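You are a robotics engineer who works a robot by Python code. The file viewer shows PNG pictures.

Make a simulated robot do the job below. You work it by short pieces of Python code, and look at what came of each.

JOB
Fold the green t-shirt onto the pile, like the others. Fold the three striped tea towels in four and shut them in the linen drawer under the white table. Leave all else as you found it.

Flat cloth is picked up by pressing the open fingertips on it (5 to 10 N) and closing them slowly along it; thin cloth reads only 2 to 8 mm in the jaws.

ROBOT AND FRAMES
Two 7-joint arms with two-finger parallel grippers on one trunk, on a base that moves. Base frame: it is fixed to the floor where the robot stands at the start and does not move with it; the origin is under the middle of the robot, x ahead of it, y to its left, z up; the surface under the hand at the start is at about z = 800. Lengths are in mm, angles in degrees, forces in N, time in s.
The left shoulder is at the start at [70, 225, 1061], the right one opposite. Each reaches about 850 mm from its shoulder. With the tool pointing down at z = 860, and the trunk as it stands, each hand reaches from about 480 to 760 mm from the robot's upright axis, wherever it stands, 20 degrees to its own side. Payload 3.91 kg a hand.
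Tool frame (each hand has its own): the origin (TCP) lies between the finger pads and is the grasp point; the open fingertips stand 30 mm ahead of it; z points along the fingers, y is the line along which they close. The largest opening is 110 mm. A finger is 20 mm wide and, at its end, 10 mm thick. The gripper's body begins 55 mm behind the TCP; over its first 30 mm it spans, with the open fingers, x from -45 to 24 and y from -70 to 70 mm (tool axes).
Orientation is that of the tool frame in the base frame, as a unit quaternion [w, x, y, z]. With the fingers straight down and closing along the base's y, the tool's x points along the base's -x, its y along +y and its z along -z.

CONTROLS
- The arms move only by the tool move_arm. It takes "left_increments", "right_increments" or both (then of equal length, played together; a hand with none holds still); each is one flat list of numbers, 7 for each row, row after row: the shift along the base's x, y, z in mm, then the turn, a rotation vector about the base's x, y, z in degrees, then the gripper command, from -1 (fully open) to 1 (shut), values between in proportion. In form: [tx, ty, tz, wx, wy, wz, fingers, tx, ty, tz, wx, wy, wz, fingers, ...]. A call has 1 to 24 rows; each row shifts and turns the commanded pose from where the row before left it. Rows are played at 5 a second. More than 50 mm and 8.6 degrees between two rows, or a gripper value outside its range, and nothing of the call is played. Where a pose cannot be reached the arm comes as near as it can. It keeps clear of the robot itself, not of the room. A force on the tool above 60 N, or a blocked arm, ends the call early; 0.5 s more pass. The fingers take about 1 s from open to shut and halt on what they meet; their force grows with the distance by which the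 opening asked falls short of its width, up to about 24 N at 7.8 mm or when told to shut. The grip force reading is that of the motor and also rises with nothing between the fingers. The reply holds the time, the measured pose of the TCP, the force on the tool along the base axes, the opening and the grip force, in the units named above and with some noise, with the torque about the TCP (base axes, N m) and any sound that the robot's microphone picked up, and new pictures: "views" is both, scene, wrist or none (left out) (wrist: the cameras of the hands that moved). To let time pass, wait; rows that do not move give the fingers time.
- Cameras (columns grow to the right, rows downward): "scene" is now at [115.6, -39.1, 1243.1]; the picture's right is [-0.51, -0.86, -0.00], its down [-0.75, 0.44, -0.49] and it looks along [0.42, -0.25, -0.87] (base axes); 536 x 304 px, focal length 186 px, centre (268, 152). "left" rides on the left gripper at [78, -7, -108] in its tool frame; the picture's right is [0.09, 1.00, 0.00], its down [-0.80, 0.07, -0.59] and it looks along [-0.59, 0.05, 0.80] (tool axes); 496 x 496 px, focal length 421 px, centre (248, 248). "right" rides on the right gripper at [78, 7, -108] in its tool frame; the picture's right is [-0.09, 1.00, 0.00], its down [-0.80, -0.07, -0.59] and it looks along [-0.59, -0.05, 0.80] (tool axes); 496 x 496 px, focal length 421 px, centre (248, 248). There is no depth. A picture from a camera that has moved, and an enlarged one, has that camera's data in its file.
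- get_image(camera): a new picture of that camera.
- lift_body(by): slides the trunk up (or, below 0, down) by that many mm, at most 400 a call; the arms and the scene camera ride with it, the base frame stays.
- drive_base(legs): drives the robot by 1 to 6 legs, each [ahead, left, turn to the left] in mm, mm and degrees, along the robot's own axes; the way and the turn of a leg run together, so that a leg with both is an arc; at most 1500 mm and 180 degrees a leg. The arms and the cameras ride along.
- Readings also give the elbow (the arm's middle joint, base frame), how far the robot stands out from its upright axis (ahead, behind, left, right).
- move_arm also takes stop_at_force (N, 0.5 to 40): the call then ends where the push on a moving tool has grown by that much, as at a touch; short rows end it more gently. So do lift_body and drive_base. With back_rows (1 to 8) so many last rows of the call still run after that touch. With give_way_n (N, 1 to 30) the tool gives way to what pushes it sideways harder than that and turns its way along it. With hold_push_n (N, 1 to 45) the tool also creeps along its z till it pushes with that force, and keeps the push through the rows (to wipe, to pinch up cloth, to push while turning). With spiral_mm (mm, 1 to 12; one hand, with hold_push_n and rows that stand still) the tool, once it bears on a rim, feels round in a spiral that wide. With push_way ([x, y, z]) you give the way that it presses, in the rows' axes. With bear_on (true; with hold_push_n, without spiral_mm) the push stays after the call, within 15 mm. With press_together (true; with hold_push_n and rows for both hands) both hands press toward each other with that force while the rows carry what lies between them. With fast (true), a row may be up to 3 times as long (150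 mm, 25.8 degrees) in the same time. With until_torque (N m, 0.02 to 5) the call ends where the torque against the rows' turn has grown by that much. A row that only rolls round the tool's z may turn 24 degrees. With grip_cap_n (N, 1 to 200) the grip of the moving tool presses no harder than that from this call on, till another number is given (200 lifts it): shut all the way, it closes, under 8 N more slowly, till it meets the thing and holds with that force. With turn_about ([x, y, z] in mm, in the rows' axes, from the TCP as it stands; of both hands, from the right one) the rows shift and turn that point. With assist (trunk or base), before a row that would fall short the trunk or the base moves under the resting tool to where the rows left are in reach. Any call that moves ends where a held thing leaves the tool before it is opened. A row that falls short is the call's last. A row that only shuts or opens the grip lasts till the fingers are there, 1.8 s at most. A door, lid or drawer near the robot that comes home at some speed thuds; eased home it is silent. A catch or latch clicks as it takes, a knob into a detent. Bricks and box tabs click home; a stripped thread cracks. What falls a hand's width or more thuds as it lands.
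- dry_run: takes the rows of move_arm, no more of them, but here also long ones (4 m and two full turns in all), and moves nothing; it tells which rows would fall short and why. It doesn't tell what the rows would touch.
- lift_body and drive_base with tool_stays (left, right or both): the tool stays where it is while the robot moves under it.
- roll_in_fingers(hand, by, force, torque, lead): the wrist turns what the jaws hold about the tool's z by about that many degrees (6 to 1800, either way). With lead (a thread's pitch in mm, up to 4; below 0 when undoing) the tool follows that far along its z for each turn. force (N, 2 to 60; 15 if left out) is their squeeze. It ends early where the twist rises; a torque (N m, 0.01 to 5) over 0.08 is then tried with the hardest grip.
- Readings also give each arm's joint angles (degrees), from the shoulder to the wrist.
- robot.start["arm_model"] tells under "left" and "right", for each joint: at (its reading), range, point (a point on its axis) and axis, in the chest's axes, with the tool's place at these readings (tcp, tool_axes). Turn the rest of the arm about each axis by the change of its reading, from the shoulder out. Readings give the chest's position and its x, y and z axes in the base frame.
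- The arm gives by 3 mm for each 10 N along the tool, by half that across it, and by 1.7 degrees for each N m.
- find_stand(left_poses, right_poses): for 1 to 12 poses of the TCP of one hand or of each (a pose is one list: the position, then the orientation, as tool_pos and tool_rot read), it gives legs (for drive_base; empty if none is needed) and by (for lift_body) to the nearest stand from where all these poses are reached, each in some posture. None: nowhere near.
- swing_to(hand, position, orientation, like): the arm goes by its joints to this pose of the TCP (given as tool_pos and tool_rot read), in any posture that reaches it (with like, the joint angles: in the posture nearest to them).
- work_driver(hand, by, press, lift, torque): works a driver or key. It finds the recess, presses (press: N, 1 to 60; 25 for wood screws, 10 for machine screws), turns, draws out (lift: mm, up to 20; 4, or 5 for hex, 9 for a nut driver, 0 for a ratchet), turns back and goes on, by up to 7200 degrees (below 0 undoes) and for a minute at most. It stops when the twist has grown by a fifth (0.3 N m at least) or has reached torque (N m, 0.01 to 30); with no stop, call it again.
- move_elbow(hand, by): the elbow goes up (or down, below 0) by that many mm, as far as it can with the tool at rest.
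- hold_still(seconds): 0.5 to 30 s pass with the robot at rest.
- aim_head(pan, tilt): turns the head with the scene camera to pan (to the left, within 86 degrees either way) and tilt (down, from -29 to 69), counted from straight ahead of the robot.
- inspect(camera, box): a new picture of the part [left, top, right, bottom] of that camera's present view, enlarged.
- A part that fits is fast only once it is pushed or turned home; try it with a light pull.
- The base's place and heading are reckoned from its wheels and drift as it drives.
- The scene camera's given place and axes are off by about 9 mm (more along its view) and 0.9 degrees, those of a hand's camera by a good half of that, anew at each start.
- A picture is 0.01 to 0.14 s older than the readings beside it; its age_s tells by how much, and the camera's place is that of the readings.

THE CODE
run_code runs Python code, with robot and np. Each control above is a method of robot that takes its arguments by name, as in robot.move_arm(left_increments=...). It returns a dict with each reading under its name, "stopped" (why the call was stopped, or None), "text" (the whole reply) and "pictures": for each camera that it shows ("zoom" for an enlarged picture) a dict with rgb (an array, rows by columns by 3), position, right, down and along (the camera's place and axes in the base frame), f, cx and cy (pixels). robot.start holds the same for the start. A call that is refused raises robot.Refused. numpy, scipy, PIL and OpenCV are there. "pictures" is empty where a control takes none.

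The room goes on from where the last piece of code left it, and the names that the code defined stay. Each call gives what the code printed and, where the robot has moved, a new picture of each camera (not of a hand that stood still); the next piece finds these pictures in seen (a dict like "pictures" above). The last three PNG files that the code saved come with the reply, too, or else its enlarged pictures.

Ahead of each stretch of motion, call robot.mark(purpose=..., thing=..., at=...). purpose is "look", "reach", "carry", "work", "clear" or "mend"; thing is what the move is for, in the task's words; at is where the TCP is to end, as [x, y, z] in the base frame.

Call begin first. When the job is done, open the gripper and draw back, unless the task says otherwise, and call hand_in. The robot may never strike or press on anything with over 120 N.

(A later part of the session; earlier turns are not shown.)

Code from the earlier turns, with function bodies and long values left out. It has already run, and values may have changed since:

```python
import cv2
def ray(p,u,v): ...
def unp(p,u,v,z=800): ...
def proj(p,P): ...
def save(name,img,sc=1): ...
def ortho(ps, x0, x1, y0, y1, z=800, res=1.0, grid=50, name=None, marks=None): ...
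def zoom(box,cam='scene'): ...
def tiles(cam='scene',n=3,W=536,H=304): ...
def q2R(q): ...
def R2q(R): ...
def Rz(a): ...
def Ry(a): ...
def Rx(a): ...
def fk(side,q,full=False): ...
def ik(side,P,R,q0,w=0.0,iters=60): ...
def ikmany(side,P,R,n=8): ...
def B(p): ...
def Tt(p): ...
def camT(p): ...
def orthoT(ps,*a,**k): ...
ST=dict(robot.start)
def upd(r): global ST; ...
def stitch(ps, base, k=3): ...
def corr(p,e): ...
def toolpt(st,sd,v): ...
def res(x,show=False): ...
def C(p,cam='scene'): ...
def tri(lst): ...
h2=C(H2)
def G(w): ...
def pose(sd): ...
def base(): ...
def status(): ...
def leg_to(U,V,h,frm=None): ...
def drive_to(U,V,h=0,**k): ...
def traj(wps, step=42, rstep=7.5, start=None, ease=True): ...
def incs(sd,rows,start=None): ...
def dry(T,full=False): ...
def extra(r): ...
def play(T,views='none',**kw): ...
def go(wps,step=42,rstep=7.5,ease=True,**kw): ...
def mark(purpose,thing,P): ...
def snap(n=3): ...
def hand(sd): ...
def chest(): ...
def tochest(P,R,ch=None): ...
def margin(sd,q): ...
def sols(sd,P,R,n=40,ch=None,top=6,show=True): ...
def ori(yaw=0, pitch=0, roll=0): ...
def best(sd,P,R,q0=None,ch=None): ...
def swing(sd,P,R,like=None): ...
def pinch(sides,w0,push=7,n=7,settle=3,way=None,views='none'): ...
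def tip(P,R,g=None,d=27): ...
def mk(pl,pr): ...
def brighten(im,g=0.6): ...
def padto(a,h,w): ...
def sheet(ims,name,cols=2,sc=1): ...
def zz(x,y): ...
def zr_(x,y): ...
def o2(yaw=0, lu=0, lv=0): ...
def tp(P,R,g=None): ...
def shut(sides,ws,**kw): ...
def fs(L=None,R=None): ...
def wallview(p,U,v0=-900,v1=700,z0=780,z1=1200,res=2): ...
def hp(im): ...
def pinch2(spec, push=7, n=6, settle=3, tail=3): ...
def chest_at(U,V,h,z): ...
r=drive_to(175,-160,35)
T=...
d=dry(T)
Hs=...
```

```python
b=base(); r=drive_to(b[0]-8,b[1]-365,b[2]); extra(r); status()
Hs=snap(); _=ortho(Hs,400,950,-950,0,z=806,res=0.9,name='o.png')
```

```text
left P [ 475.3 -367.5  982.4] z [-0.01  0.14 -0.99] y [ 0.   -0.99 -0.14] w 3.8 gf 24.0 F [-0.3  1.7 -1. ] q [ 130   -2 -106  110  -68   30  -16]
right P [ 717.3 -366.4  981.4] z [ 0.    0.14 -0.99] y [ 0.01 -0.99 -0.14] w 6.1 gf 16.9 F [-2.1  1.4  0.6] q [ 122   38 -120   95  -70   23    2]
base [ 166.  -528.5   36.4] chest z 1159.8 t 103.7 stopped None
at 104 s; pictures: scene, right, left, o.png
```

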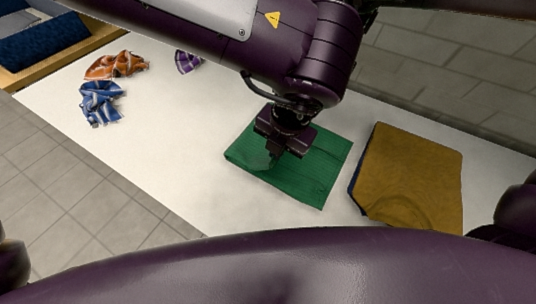

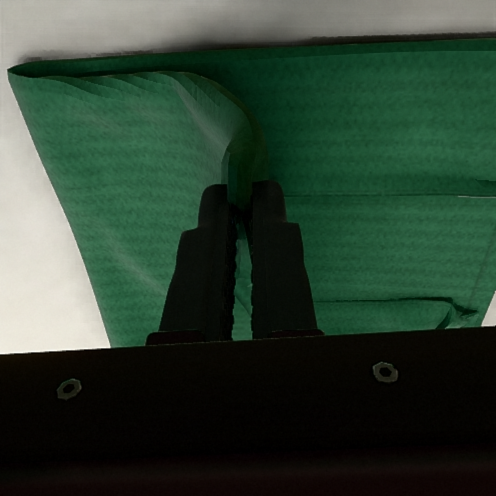

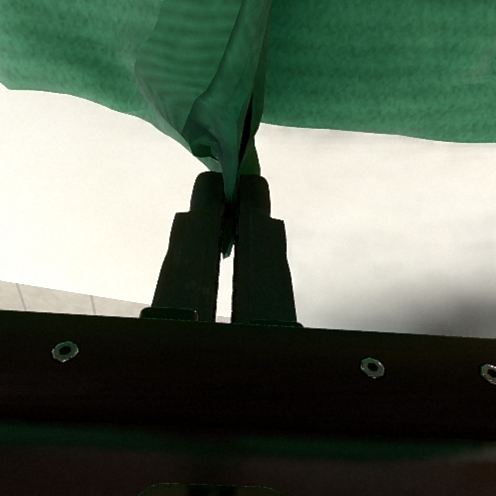

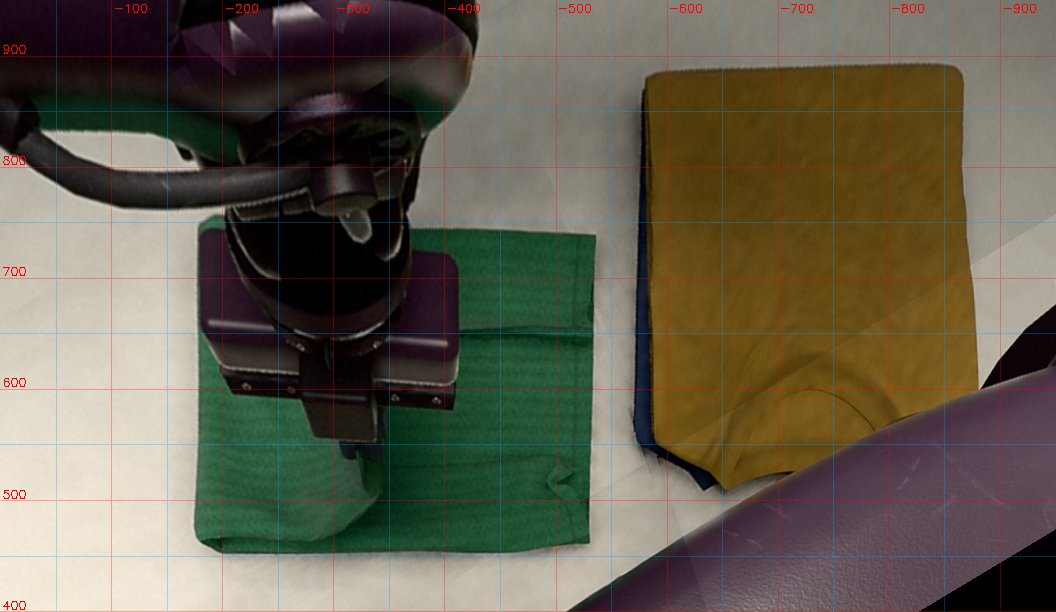

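```python
ok=None
for l in [20,12,5,0,-5]:
    T=traj({'left':[tp([478,-420,905],o2(0,0,(8+l)/2)),tp([481,-465,855],o2(0,0,l)),tp([482,-478,835],o2(0,0,l))],
        'right':[tp([719,-422,905],o2(0,0,14)),tp([720,-468,855],o2(0,0,20)),tp([720,-481,835],o2(0,0,22))]},step=30)
    print(l); d=dry(T)
    if 'every row' in d['text']: ok=T; break
```

```text
20
dry 7 rows: left hand would fall short: row 4, 5, 6, 7 (row 4: the arm would meet the robot's body; short by 19.0 mm and 2.0 degrees; no clear posture reaches the last pose from here; it does with the base -71.0 mm ahead and -71.0 to the left; it does with the tool turned by [-15.0, 2.0, 0.0] degrees about the base axes; with assist the robot looks for a place from which the rows are in reach)
12
dry 7 rows: left hand would fall short: row 4, 6, 7 (row 4: the arm would meet the robot's body; short by 7.0 mm and 0.0 degrees; the last pose is in reach with the trunk moved by -450.0 mm; with assist the robot looks for a place from which the rows are in reach)
5
dry 7 rows: left hand would fall short: row 7 (row 7: the arm would meet the robot's body; short by 14.0 mm and 0.0 degrees; another posture of the arm reaches the last pose; with assist the robot looks for a place from which the rows are in reach)
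0
dry 7 rows: every row is in reach
at 104 s; pictures: scene
```

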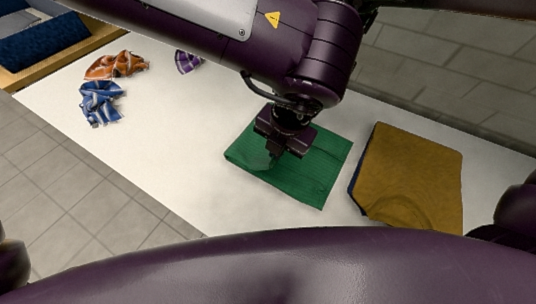

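```python
mark('work','green t-shirt',[482,-485,865])
T=traj({'left':[tp([478,-380,915],o2(0,0,11)),tp([481,-386,862],o2(0,0,14))],
        'right':[tp([719,-382,915],o2(0,0,12)),tp([720,-389,862],o2(0,0,18))]},step=32)
d=dry(T)
if 'every row' in d['text']:
    play(T)
    b=base(); r=drive_to(b[0],b[1]-85,b[2]); extra(r); status()
    Hs=snap(); _=ortho(Hs,400,950,-950,0,z=812,res=0.9,name='o.png')
```

```text
dry 5 rows: every row is in reach
>> left joints allow a turn about the tool's z of: [10.0, -180.0] | right joints allow a turn about the tool's z of: [180.0, -170.0]
left P [ 482.6 -478.2  890.8] z [-0.    0.24 -0.97] y [-0.   -0.97 -0.24] w 3.8 gf 23.9 F [0.2 0.4 0.3] q [ 114  -14 -109  103  -75   15  -13]
right P [ 720.9 -482.5  890.7] z [ 0.    0.31 -0.95] y [-0.   -0.95 -0.31] w 6.1 gf 16.7 F [-1.2 -0.   0.7] q [ 112   53 -122  104  -54   10   -2]
base [ 172.5 -618.3   36.2] chest z 1160.8 t 108.8 stopped None
at 109 s; pictures: scene, right, left, o.png
```

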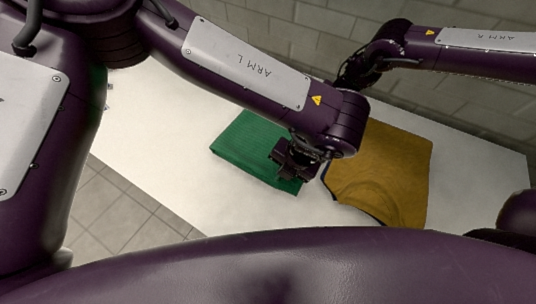

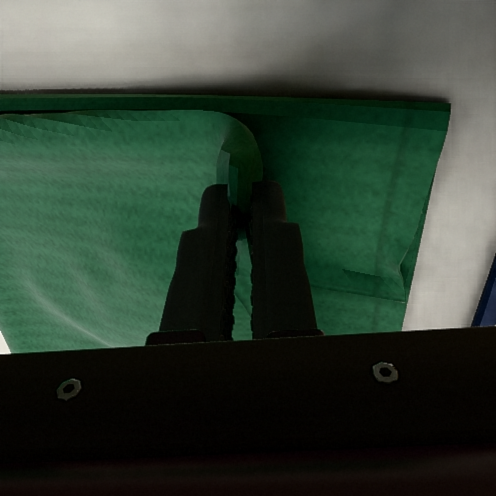

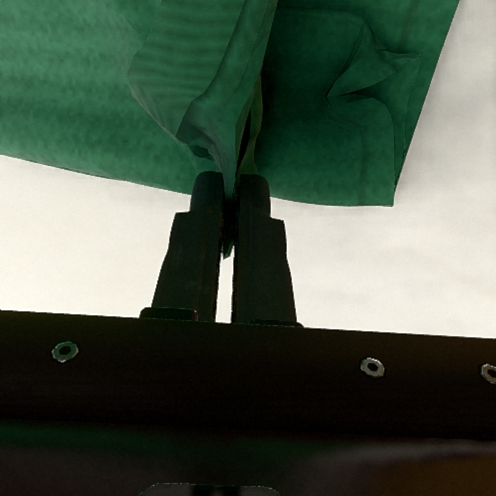

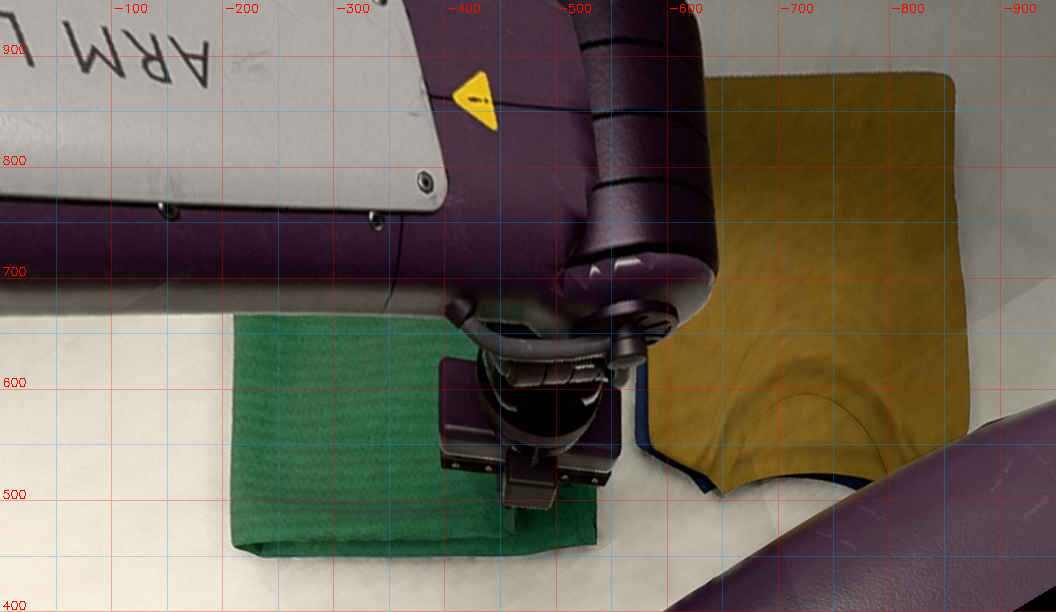

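```python
T=traj({'left':[tp([480,-484,842],o2(0,0,13)),tp([479,-492,826],o2(0,0,12))],
        'right':[tp([720,-487,842],o2(0,0,24)),tp([719,-495,826],o2(0,0,28))]},step=20)
d=dry(T)
T2={'left':[tp([479,-493,826],o2(0,0,11),G(24)),tp([479,-500,826],o2(0,0,10),G(34)),tp([479,-515,827],o2(0,0,7),G(40)),tp([480,-532,832],o2(0,0,4),G(45)),tp([482,-540,850],o2(0,0,3),G(55))],
   'right':[tp([719,-496,826],o2(0,0,27),G(24)),tp([719,-503,826],o2(0,0,24),G(34)),tp([719,-518,827],o2(0,0,19),G(40)),tp([719,-535,832],o2(0,0,13),G(45)),tp([718,-543,850],o2(0,0,8),G(55))]}
if 'every row' in d['text']:
    play(T)
    mark('clear','green t-shirt',[482,-540,880])
    d=dry(T2)
    if 'every row' in d['text']: play(T2)
status()
Hs=snap(); _=ortho(Hs,400,950,-950,0,z=812,res=0.9,name='o.png')
```

```text
dry 4 rows: every row is in reach
>> left joints allow a turn about the tool's z of: [30.0, -180.0] | right joints allow a turn about the tool's z of: [190.0, -160.0]
dry 5 rows: every row is in reach
>> left joints allow a turn about the tool's z of: [60.0, -180.0] | right joints allow a turn about the tool's z of: [180.0, -170.0]
left P [ 481.8 -541.8  880.2] z [-0.    0.05 -1.  ] y [-0.   -1.   -0.05] w 55.0 gf 0.0 F [-1.9  1.1  0.8] q [ 110  -15 -106  102  -68   14  -10]
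right P [ 717.8 -547.7  880. ] z [-0.    0.14 -0.99] y [-0.   -0.99 -0.14] w 55.4 gf 0.0 F [0.  1.8 0.1] q [ 114   57 -124  106  -65    9   -5]
base [ 172.5 -618.1   36.2] chest z 1160.5 t 111.5 stopped None
at 111 s; pictures: scene, right, left, o.png
```

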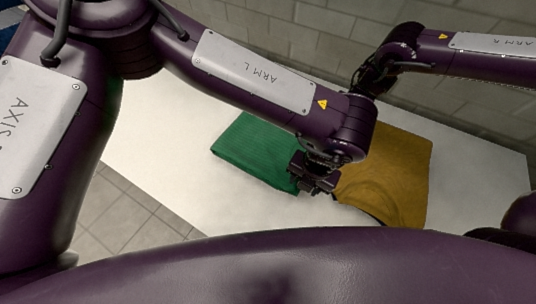

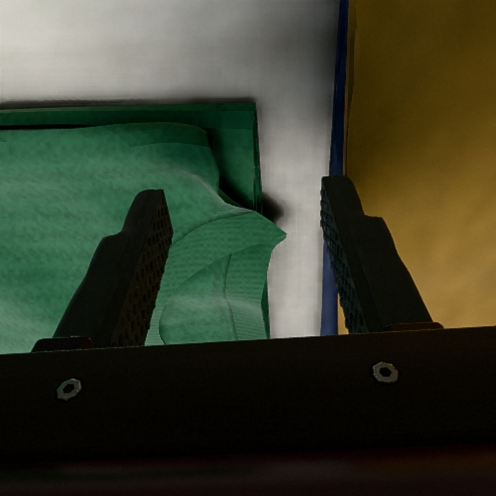

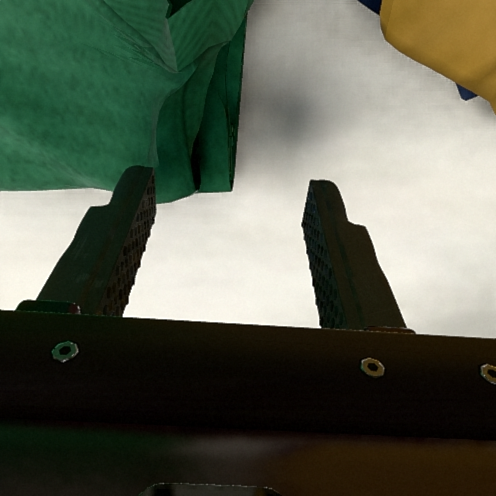

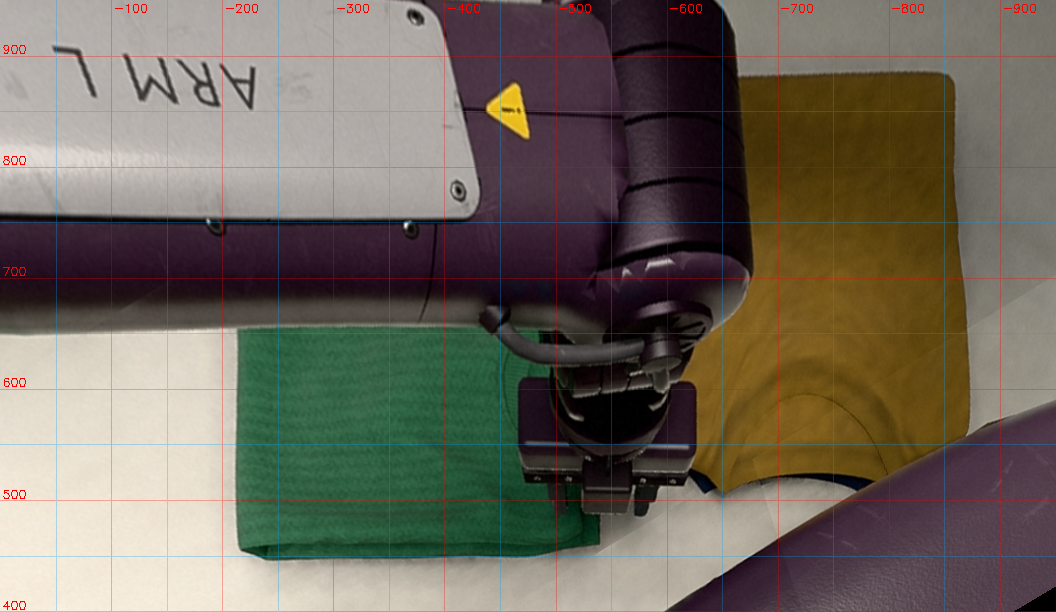

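```python
hl=hand('left'); hr=hand('right')
hl['rgb']=brighten(hl['rgb'],0.8); hr['rgb']=brighten(hr['rgb'],0.6)
def maskbody(p,row=322):
    q=dict(p); q['rgb']=p['rgb'][:row]; return q
_=ortho([maskbody(hr,330),maskbody(hl,315)],420,790,-640,-400,z=812,res=0.45,grid=25,name='o.png')
print(unp(Hs,0,0)); 
# room corner
save('s.png',brighten(Hs['rgb'][100:700,1100:1608]))
```

```text
[ 627.8 1655.   800. ]
at 111 s; pictures: o.png, s.png
```

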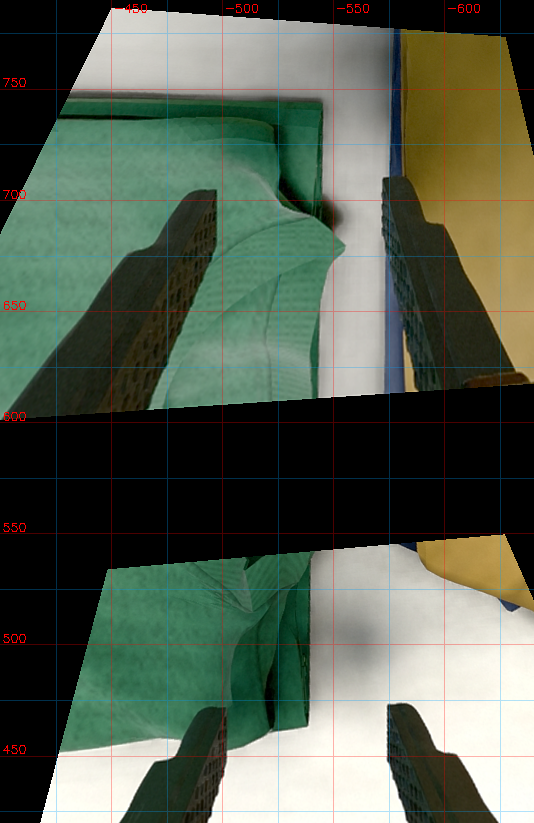

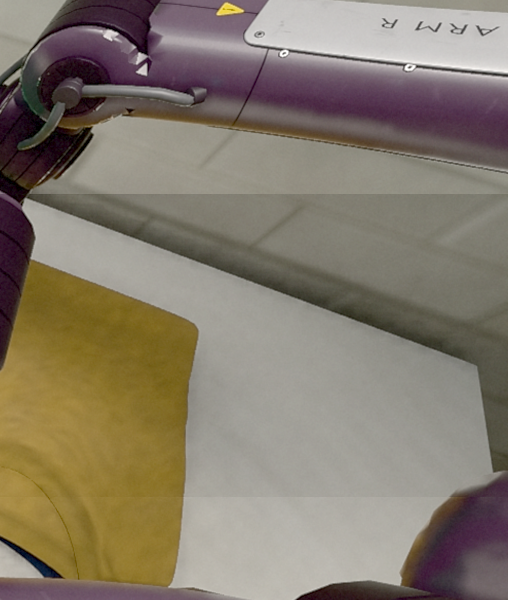

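```python
mark('reach','green t-shirt',[490,-515,836])
T=traj({'left':[tp([490,-513,835],o2(0,0,7),G(72)),tp([490,-511,809],o2(0,0,7))],
        'right':[tp([712,-518,835],o2(0,0,7),G(72)),tp([712,-516,809],o2(0,0,7))]},step=14)
d=dry(T)
if 'every row' in d['text']:
    play(T); status()
    pinch2({'left':(72,[0,26,0]),'right':(72,[0,26,0])},push=8,n=8); status()
```

```text
dry 6 rows: every row is in reach
>> left joints allow a turn about the tool's z of: [30.0, -190.0] | right joints allow a turn about the tool's z of: [180.0, -170.0]
left P [ 491.2 -514.8  838.8] z [-0.    0.12 -0.99] y [-0.   -0.99 -0.12] w 72.0 gf 0.1 F [-1.2  1.3  1. ] q [ 107  -17 -113   98  -67   11  -13]
right P [ 712.2 -519.   838.6] z [-0.    0.12 -0.99] y [ 0.   -0.99 -0.12] w 72.3 gf 0.0 F [0.6 0.9 0.6] q [ 107   49 -124  102  -61    7   -2]
base [ 172.5 -618.1   36.2] chest z 1160.6 t 113.0 stopped None
>> left joints allow a turn about the tool's z of: [70.0, -190.0] | right joints allow a turn about the tool's z of: [180.0, -180.0]
left P [ 490.6 -490.   837.3] z [ 0.01  0.12 -0.99] y [ 0.   -0.99 -0.12] w 12.2 gf 23.8 F [2.1 0.4 7.5] q [ 108  -13 -115  100  -66   10  -14]
right P [ 712.2 -492.8  836.9] z [-0.    0.12 -0.99] y [-0.   -0.99 -0.12] w 11.2 gf 23.9 F [-0.7 -1.   8. ] q [ 105   45 -122   98  -60    7   -1]
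base [ 172.5 -618.2   36.2] chest z 1160.6 t 116.1 stopped None
at 116 s; pictures: scene, right, left
```

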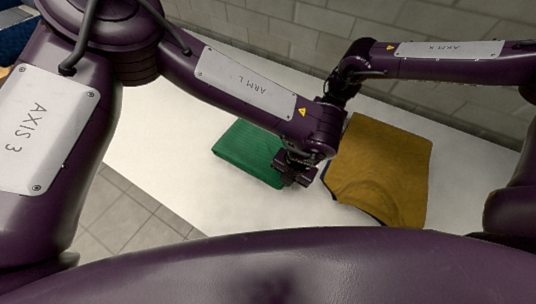

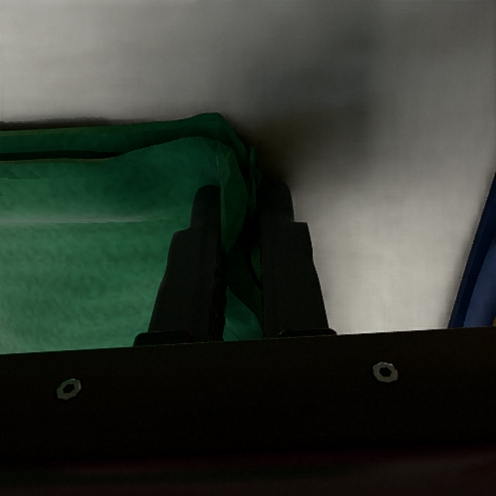

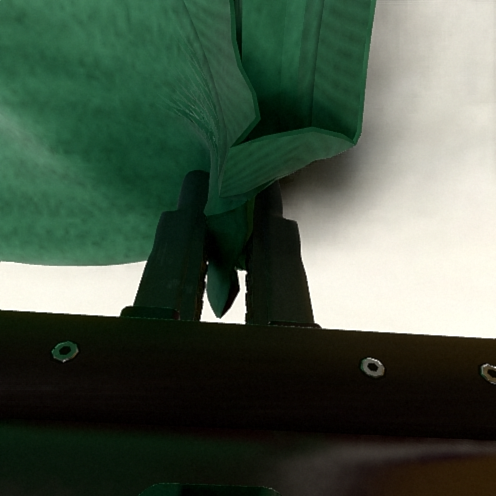

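```python
mark('carry','green t-shirt',[490,-450,1140])
T=traj({'left':[tp([490,-478,845],o2(0,0,5)),tp([490,-440,900],o2(0,0,0))],
        'right':[tp([712,-481,845],o2(0,0,5)),tp([712,-443,900],o2(0,0,0))]},step=28)
d=dry(T); play(T); status()
Hs=snap(); save('s0.png',Hs['rgb'][250:700,550:1150])
# right wall from two earlier views
def wallV(p,V,u0=0,u1=1040,z0=600,z1=1300,res=3):
    U,Z=np.meshgrid(np.arange(u1,u0,-res),np.arange(z1,z0,-res))
    P=np.stack([U,np.full_like(U,V),Z],-1).astype(float); uv=proj(p,P).astype(np.float32)
    return cv2.remap(np.ascontiguousarray(p['rgb']),uv[...,0]-.5,uv[...,1]-.5,cv2.INTER_LINEAR)
ims=[np.hstack([wallview(h2,1040,v0=-1200,v1=-600,z0=600,z1=1300,res=3),wallV(h2,V)]) for V in [-1350,-1500,-1650]]
save('w.png',brighten(np.vstack(ims)),1.5)
```

```text
dry 5 rows: every row is in reach
>> left joints allow a turn about the tool's z of: [170.0, -200.0] | right joints allow a turn about the tool's z of: [170.0, -180.0]
left P [ 490.3 -439.   927.3] z [-0.    0.01 -1.  ] y [-0.   -1.   -0.01] w 11.8 gf 22.3 F [-1.1  0.5 -1.8] q [ 116    4 -107  108  -68   19  -22]
right P [ 712.6 -442.7  927.1] z [-0. -0. -1.] y [ 0. -1.  0.] w 10.9 gf 24.5 F [ 0.5  0.4 -0.7] q [ 114   30 -120   88  -73   21    2]
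base [ 172.5 -618.2   36.2] chest z 1160.8 t 117.8 stopped None
at 118 s; pictures: scene, right, left, s0.png, w.png
```

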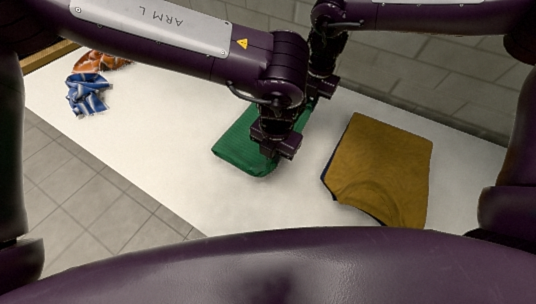

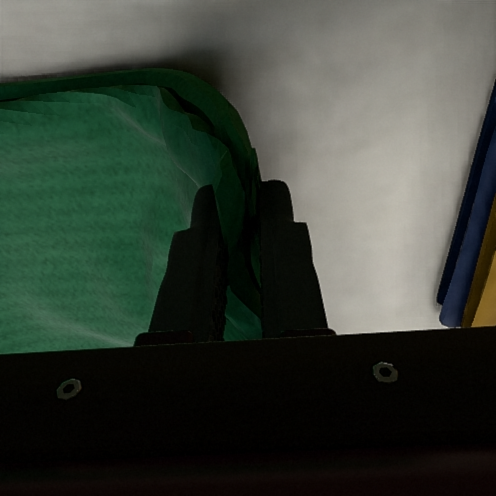

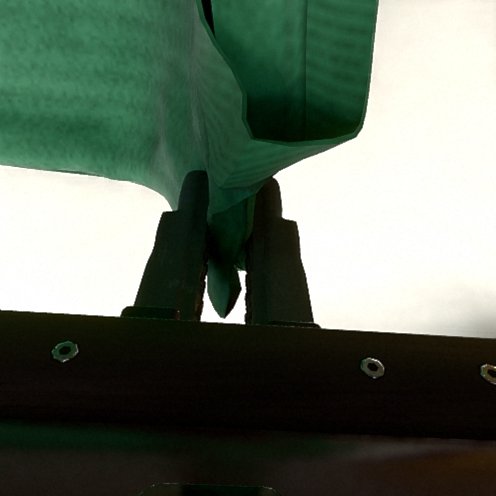

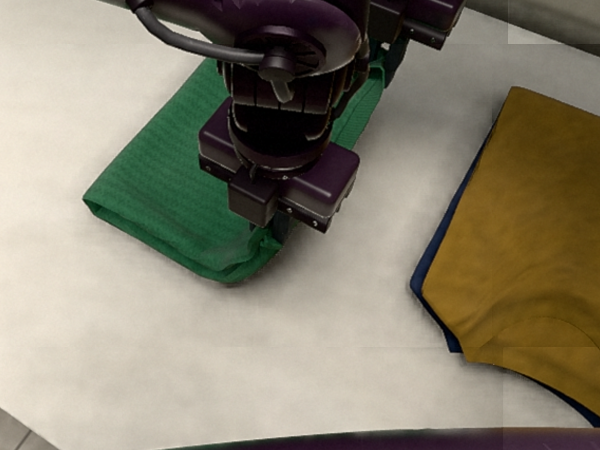

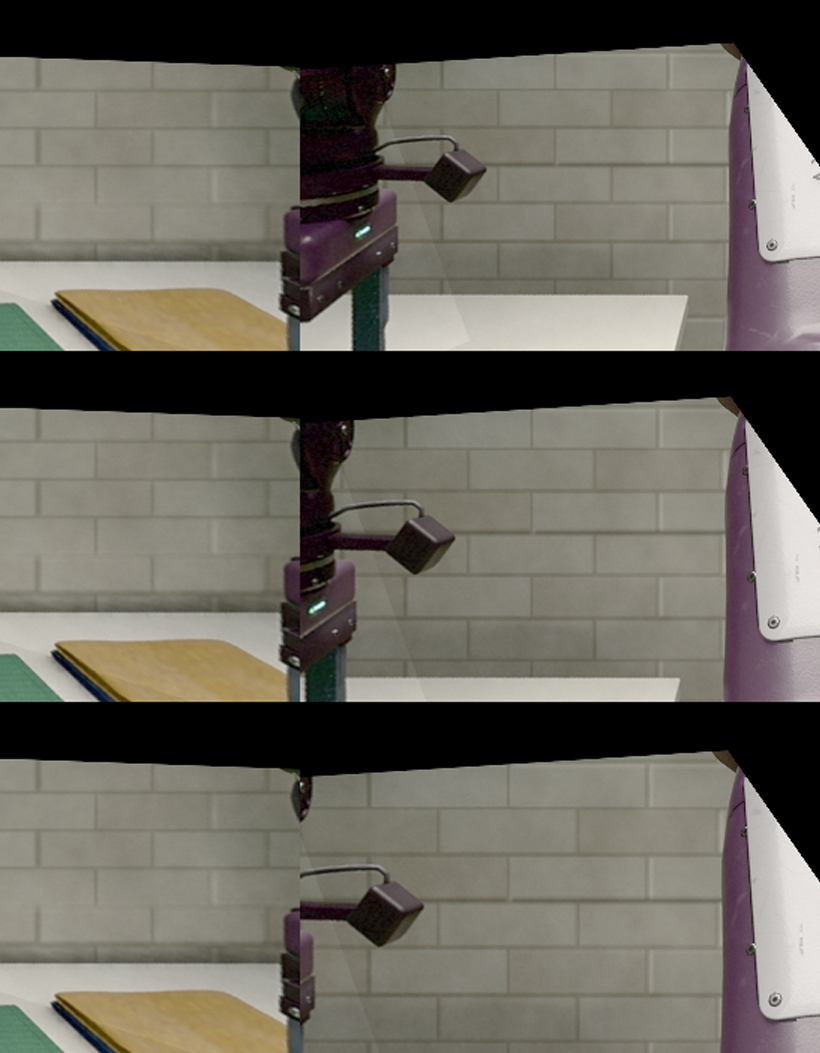

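```python
mark('carry','green t-shirt',[850,-607,1150])
upd(robot.lift_body(by=225)); status(); print(ST['stands out'])
Hs=snap(); save('s0.png',Hs['rgb'][250:700,550:1150])
hl=hand('left'); hr=hand('right')
```

```text
left P [ 490.4 -438.6 1151. ] z [-0.  0. -1.] y [-0. -1. -0.] w 11.8 gf 22.2 F [-0.2  1.3 -1.6] q [ 116    4 -108  109  -67   20  -22]
right P [ 713.1 -442.5 1151.4] z [-0. -0. -1.] y [ 0. -1.  0.] w 10.9 gf 24.3 F [-0.7  0.1 -0.2] q [ 114   30 -120   88  -73   21    2]
base [ 172.5 -618.1   36.2] chest z 1385.1 t 121.7 stopped None
[620.0, 260.0, 300.0, 440.0]
at 123 s; pictures: scene, right, left, s0.png
```

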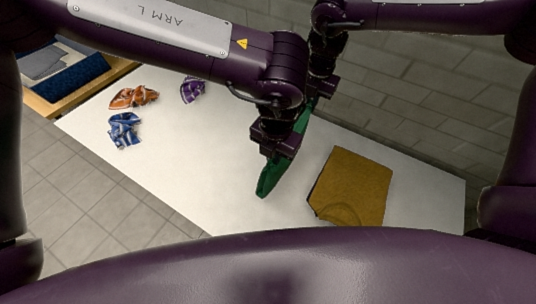

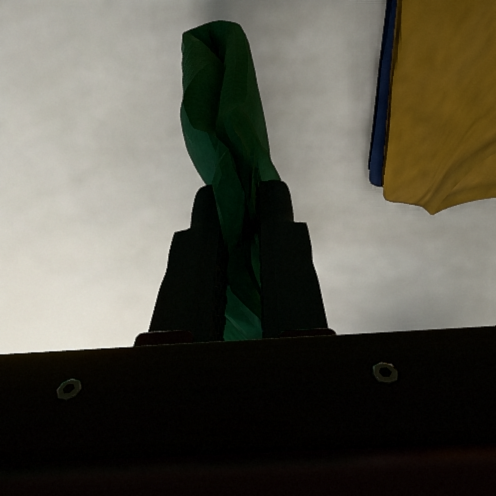

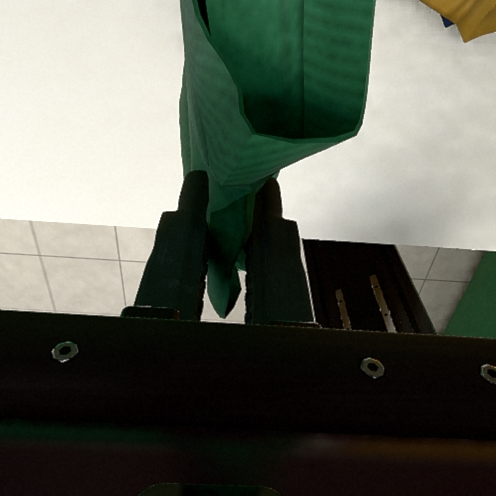

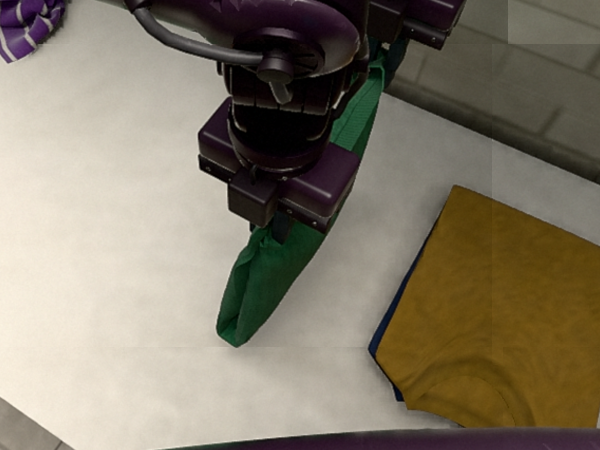

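```python
r=drive_to(240,-718,0); extra(r); status(); print(ST['stands out'])
Hs=snap(); _=ortho(Hs,400,1020,-1000,-450,z=820,res=0.8,name='o.png')
```

```text
left P [ 600.5 -768.  1151.8] z [-0.  0. -1.] y [-0.61 -0.79  0.  ] w 11.5 gf 21.8 F [ 1.4  1.  -0.5] q [ 116    4 -108  109  -67   20  -22]
right P [ 773.2 -907.2 1152.2] z [-0.01 -0.01 -1.  ] y [-0.61 -0.79  0.01] w 10.2 gf 23.9 F [ 0.3  0.5 -0.7] q [ 114   30 -120   88  -73   21    2]
base [ 239.3 -713.7   -1.3] chest z 1385.1 t 125.7 stopped None
[620.0, 260.0, 300.0, 440.0]
at 128 s; pictures: scene, right, left, o.png
```

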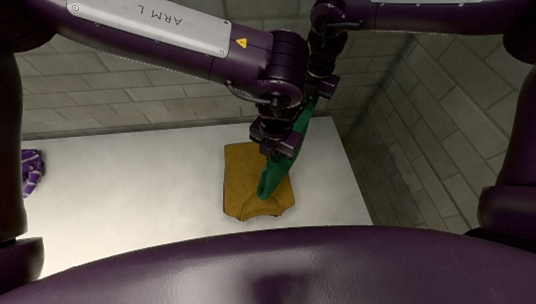

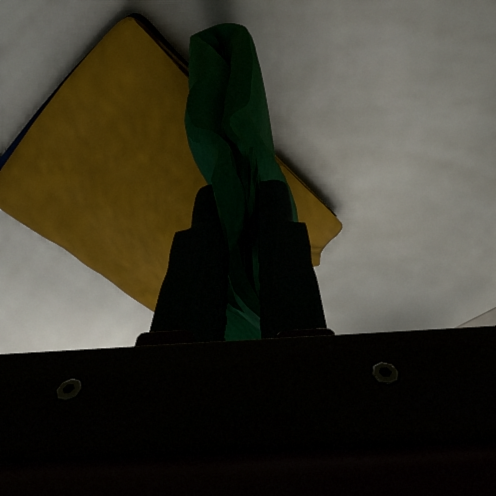

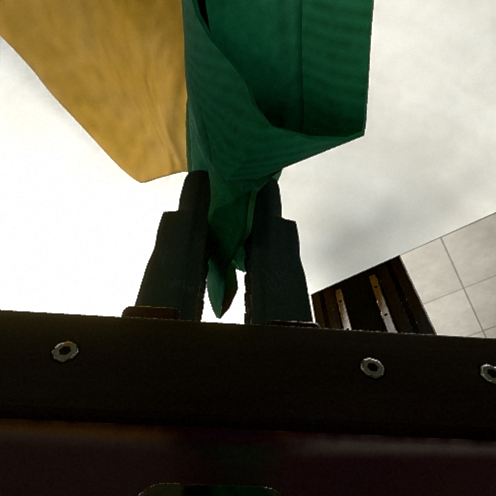

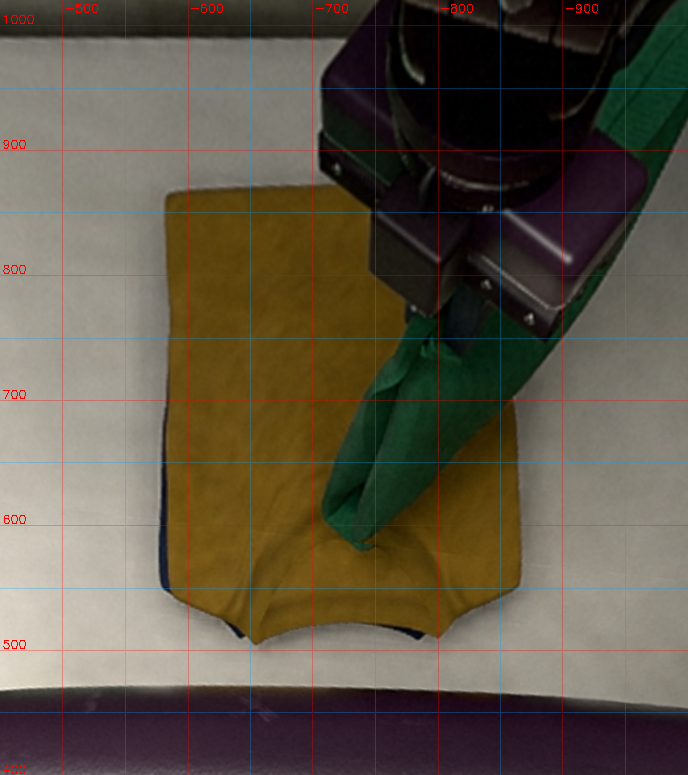

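```python
PL,RL=pose('left'); PR,RR=pose('right'); m0=(PL+PR)/2; half=np.linalg.norm(PL-PR)/2
a0=np.degrees(np.arctan2(*(PR-PL)[[1,0]])); print(a0,half)
def pair(m,a,lu=0,tipz=True):
    d=np.array([np.cos(np.radians(a)),np.sin(np.radians(a)),0])*half
    R=o2(a,lu); m=np.array(m,float)
    return tp(m-d,R),tp(m+d,R)
m0t=m0-[0,0,30]
for lu in [0,8,15]:
    W=[pair(m0t+(np.array([866,-724,1118])-m0t)*s,a0+(-89-a0)*s,lu*s) for s in [0.25,0.5,0.75,1]]
    T=traj({'left':[w[0] for w in W],'right':[w[1] for w in W]},step=26)
    d=dry(T)
    if 'every row' in d['text']: play(T); break
status(); print(ST['stands out'])
Hs=snap(); save('s0.png',Hs['rgb'][150:750,450:1150])
```

```text
-38.88561982760313 110.9103354065797
dry 13 rows: every row is in reach
>> left joints allow a turn about the tool's z of: [60.0, -310.0] | right joints allow a turn about the tool's z of: [130.0, -230.0]
left P [ 863.4 -615.2 1147.9] z [ 0. -0. -1.] y [-1.   -0.02 -0.  ] w 11.2 gf 21.1 F [-0.3 -0.9 -0.1] q [ 111    8 -130   60  -67   35 -125]
right P [ 867.3 -837.1 1147.7] z [ 0. -0. -1.] y [-1.   -0.02 -0.  ] w 9.6 gf 22.7 F [ 0.4  0.5 -0.9] q [ 106    5 -123   50  -75   31   43]
base [ 239.3 -713.8   -1.3] chest z 1385.0 t 132.0 stopped None
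[690.0, 260.0, 330.0, 320.0]
at 134 s; pictures: scene, right, left, s0.png
```

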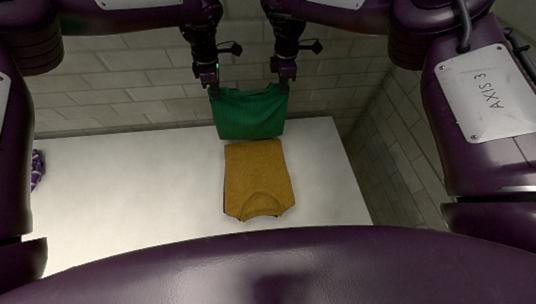

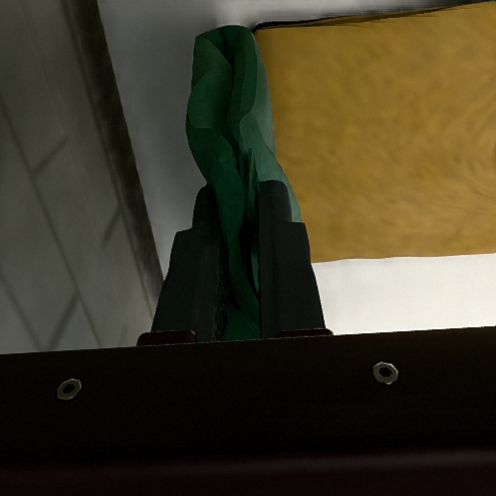

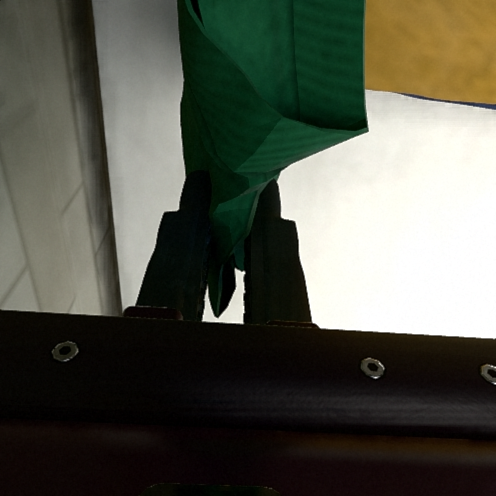

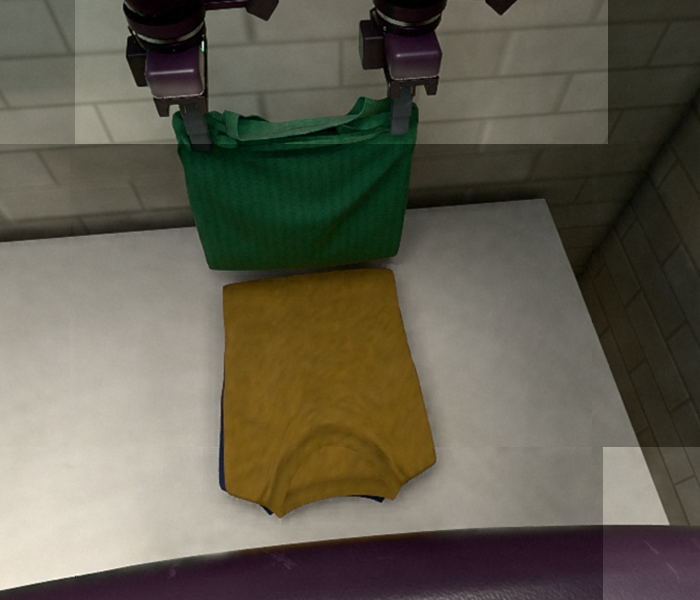

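```python
def onU(p,u,v,U):
    d=ray(p,u,v); o=p['position']; return o+d*(U-o[0])/d[0]
hr=hand('right')
print(onU(Hs,660,420,860),onU(Hs,848,405,868), tri([(Hs,(848,403)),(hr,(235,28))]))
W=[pair(m,-89,lu) for m,lu in [([860,-728,1100],0),([830,-728,1070],3),([775,-728,1022],8),([700,-728,952],14),([640,-728,885],18),([615,-728,855],18)]]
T=traj({'left':[w[0] for w in W],'right':[w[1] for w in W]},step=24)
d=dry(T)
if 'every row' in d['text']:
    mark('carry','green t-shirt',[600,-617,865]); play(T)
status(); print(ST['stands out'])
Hs=snap(); _=ortho(Hs,400,1020,-1000,-450,z=830,res=0.8,name='o.png')
```

```text
[ 860.  -571.7  872.9] [ 868.  -860.   857.3] (array([ 876.6, -859.9,  852.2]), [1.3, 2.7])
dry 17 rows: every row is in reach
>> left joints allow a turn about the tool's z of: [80.0, -360.0] | right joints allow a turn about the tool's z of: [290.0, -250.0]
left P [ 602.4 -616.4  883.7] z [ 0.31  0.   -0.95] y [-0.95 -0.01 -0.31] w 10.9 gf 20.1 F [ 2.3 -0.4  2.5] q [  75   28 -126  108  -46  -43 -105]
right P [ 606.6 -838.9  884. ] z [ 0.31 -0.   -0.95] y [-0.95 -0.02 -0.31] w 9.6 gf 22.7 F [0.2 0.7 0.4] q [  75   30 -126  108  -44  -42   66]
base [ 239.3 -713.8   -1.3] chest z 1385.3 t 138.2 stopped None
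[410.0, 260.0, 430.0, 440.0]
at 138 s; pictures: scene, right, left, o.png
```

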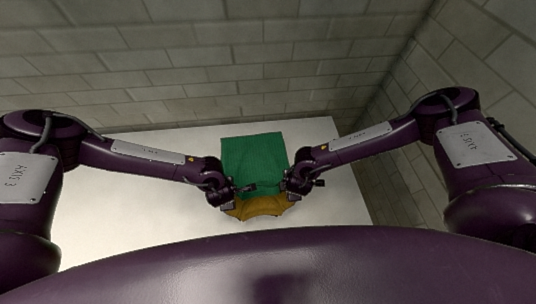

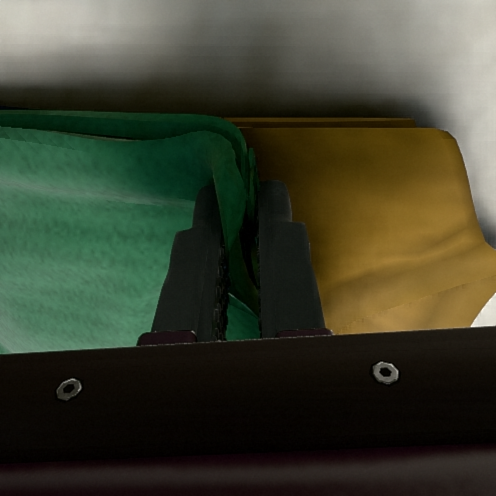

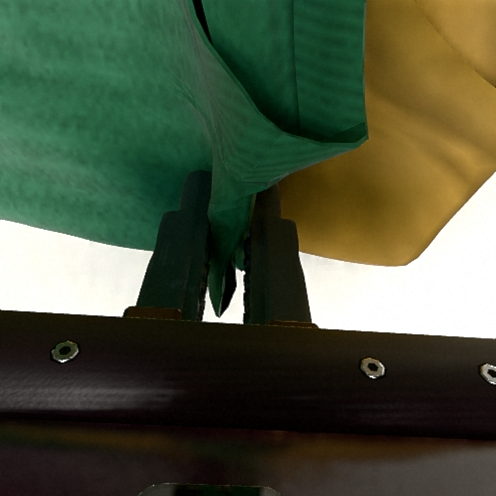

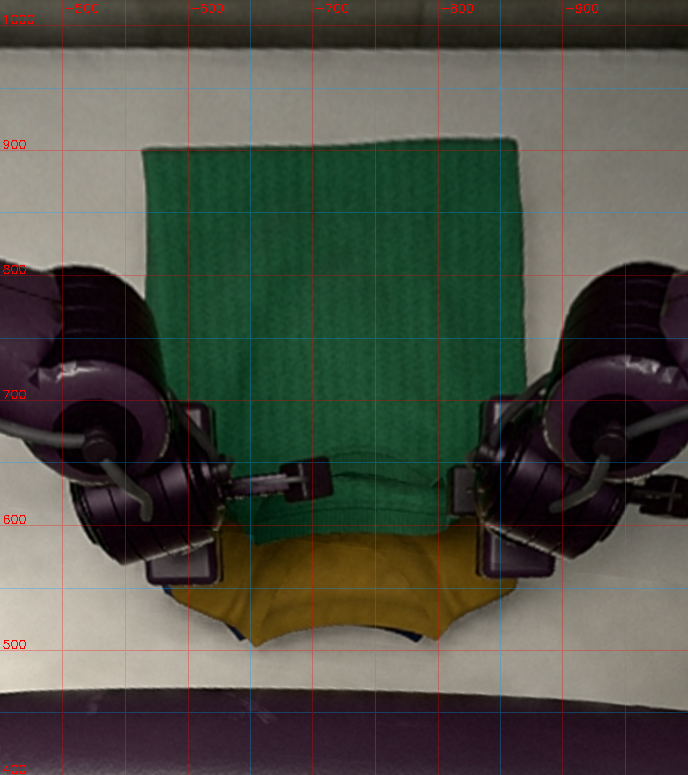

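```python
W=[pair(m,-89.5,lu) for m,lu in [([596,-731,850],20),([583,-733,840],22)]]
T=traj({'left':[w[0] for w in W],'right':[w[1] for w in W]},step=12)
d=dry(T)
if 'every row' in d['text']: play(T)
status()
Hs=snap(); _=ortho(Hs,400,1020,-1000,-450,z=835,res=0.8,name='o.png')
```

```text
dry 5 rows: every row is in reach
>> left joints allow a turn about the tool's z of: [90.0, -360.0] | right joints allow a turn about the tool's z of: [280.0, -250.0]
off left [4.3 0.5 5.6]
off right [4.6 1.7 6.1]
left P [ 575.1 -621.6  873.4] z [ 0.4  -0.   -0.92] y [-0.92 -0.01 -0.4 ] w 11.5 gf 21.7 F [ 7.   5.4 16.3] q [  71   26 -130  110  -41  -54 -104]
right P [ 577.3 -842.2  873.9] z [ 0.4   0.01 -0.92] y [-0.92  0.01 -0.4 ] w 9.9 gf 22.6 F [ 6.6 -0.7 14.5] q [  69   34 -127  112  -33  -54   59]
base [ 239.6 -713.8   -1.3] chest z 1385.8 t 139.6 stopped None
at 141 s; pictures: scene, right, left, o.png
```

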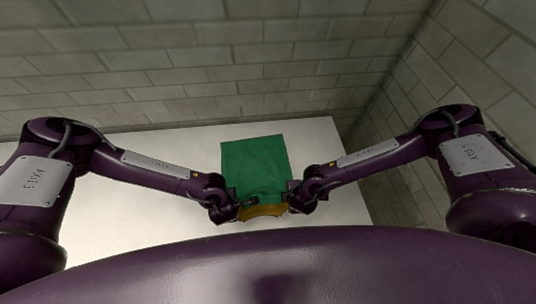

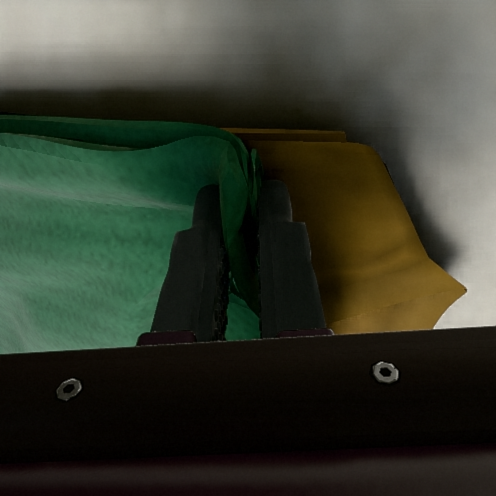

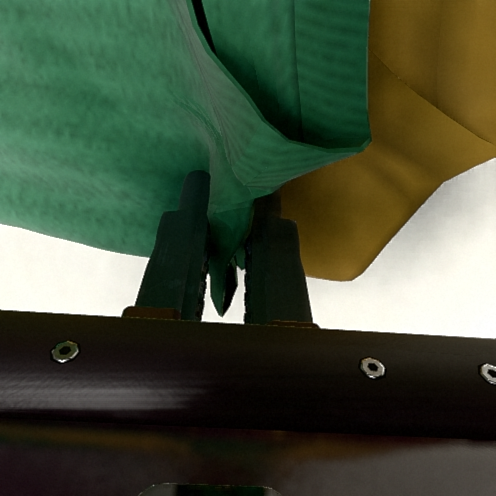

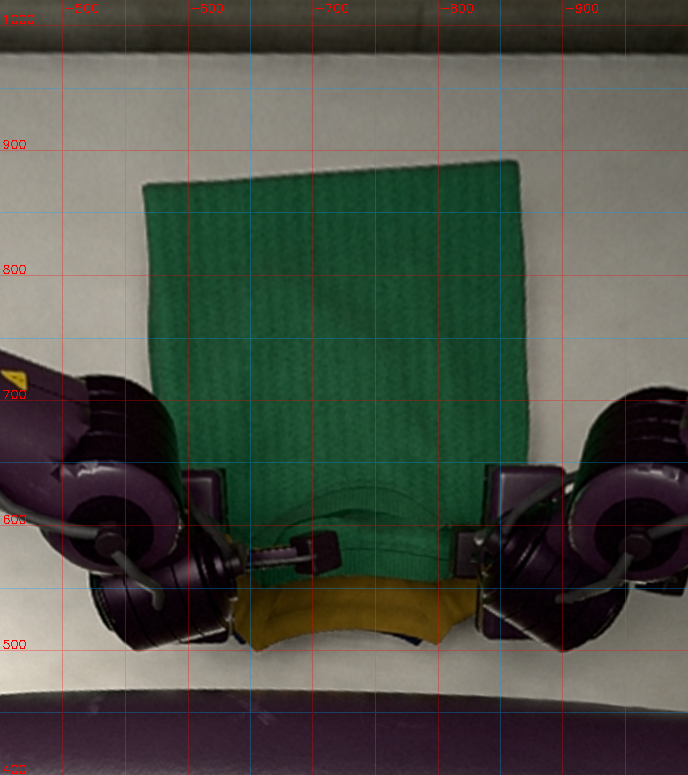

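```python
mark('clear','green t-shirt',[520,-600,960])
def pr(m,lu,w):
    a,b=pair(m,-89.5,lu); return (a[0],a[1],G(w)),(b[0],b[1],G(w))
W=[pr([586,-732,856],22,0),pr([584,-732,862],21,26),pr([578,-732,864],18,38),pr([563,-732,866],14,44),pr([545,-732,870],9,44),pr([530,-732,882],4,44),pr([520,-732,915],0,44)]
T={'left':[w[0] for w in W],'right':[w[1] for w in W]}
d=dry(T)
if 'every row' in d['text']: play(T)
status()
Hs=snap(); _=ortho(Hs,400,1020,-1000,-450,z=855,res=0.8,name='o.png')
```

```text
dry 7 rows: every row is in reach
>> left joints allow a turn about the tool's z of: [90.0, -270.0] | right joints allow a turn about the tool's z of: [100.0, -260.0]
off left [-3.8 -0.8 -5.3]
off right [-4.5 -1.8 -5.8]
left P [ 515.2 -621.9  939.7] z [-0.02  0.   -1.  ] y [-1.   -0.01  0.02] w 43.8 gf 0.1 F [-0.8  1.   0. ] q [  77   31 -117  120  -65  -25  -92]
right P [ 516.4 -844.7  939.2] z [-0.02 -0.   -1.  ] y [-1.   -0.02  0.02] w 44.5 gf 0.0 F [ 0.9  0.8 -0.9] q [  73   37 -113  120  -67  -27   78]
base [ 239.4 -713.8   -1.3] chest z 1385.1 t 143.1 stopped None
at 143 s; pictures: scene, right, left, o.png
```

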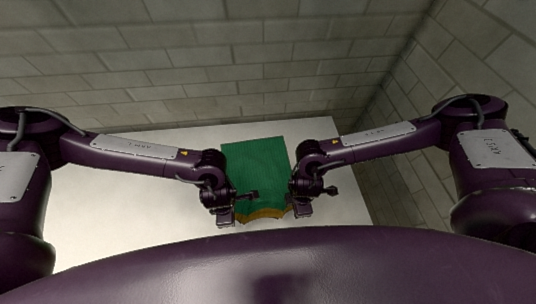

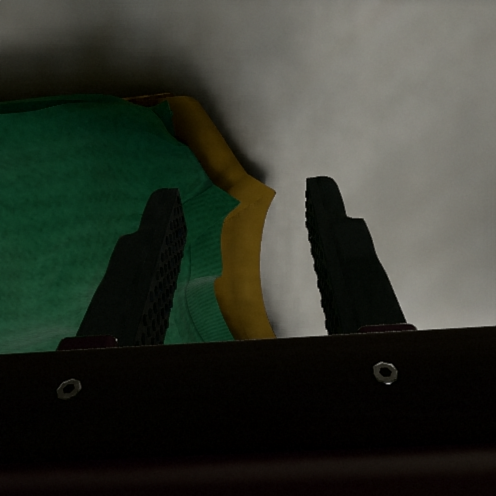

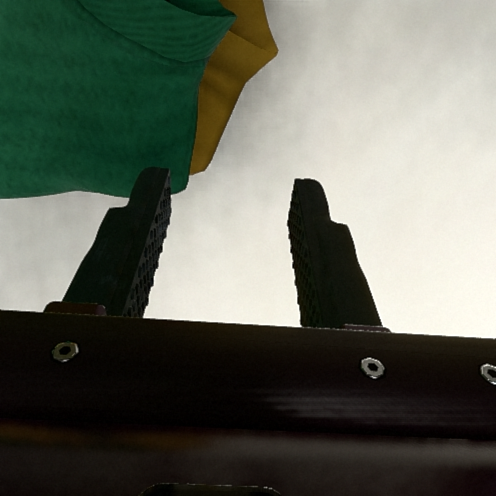

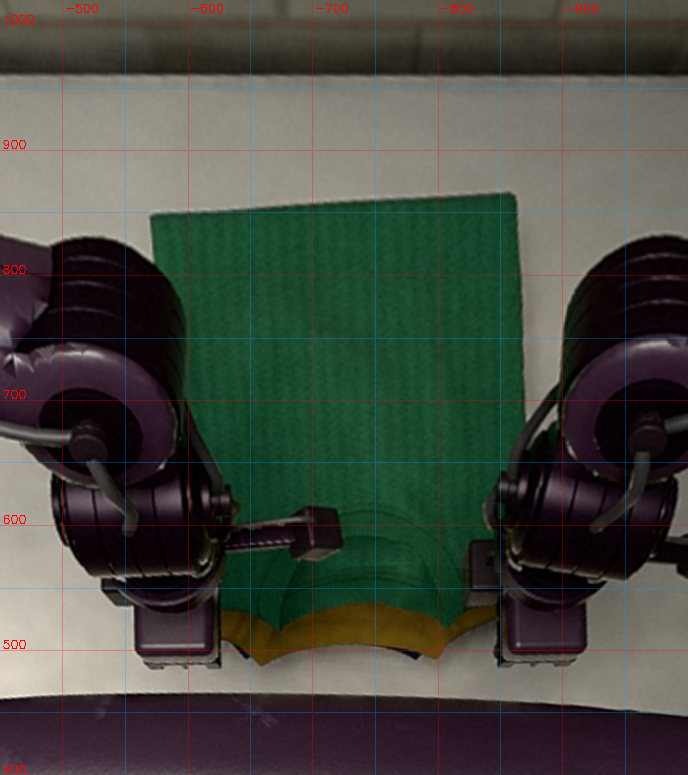

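```python
mark('look','linen drawer',[205,-650,700])
r=upd(robot.aim_head(pan=-86,tilt=55)); Hr=snap(2); save('a.png',brighten(Hr['rgb'],0.7))
r=upd(robot.aim_head(pan=86,tilt=45)); Hl=snap(2); save('b.png',brighten(Hl['rgb'],0.7))
```

```text
at 148 s; pictures: scene, a.png, b.png
```

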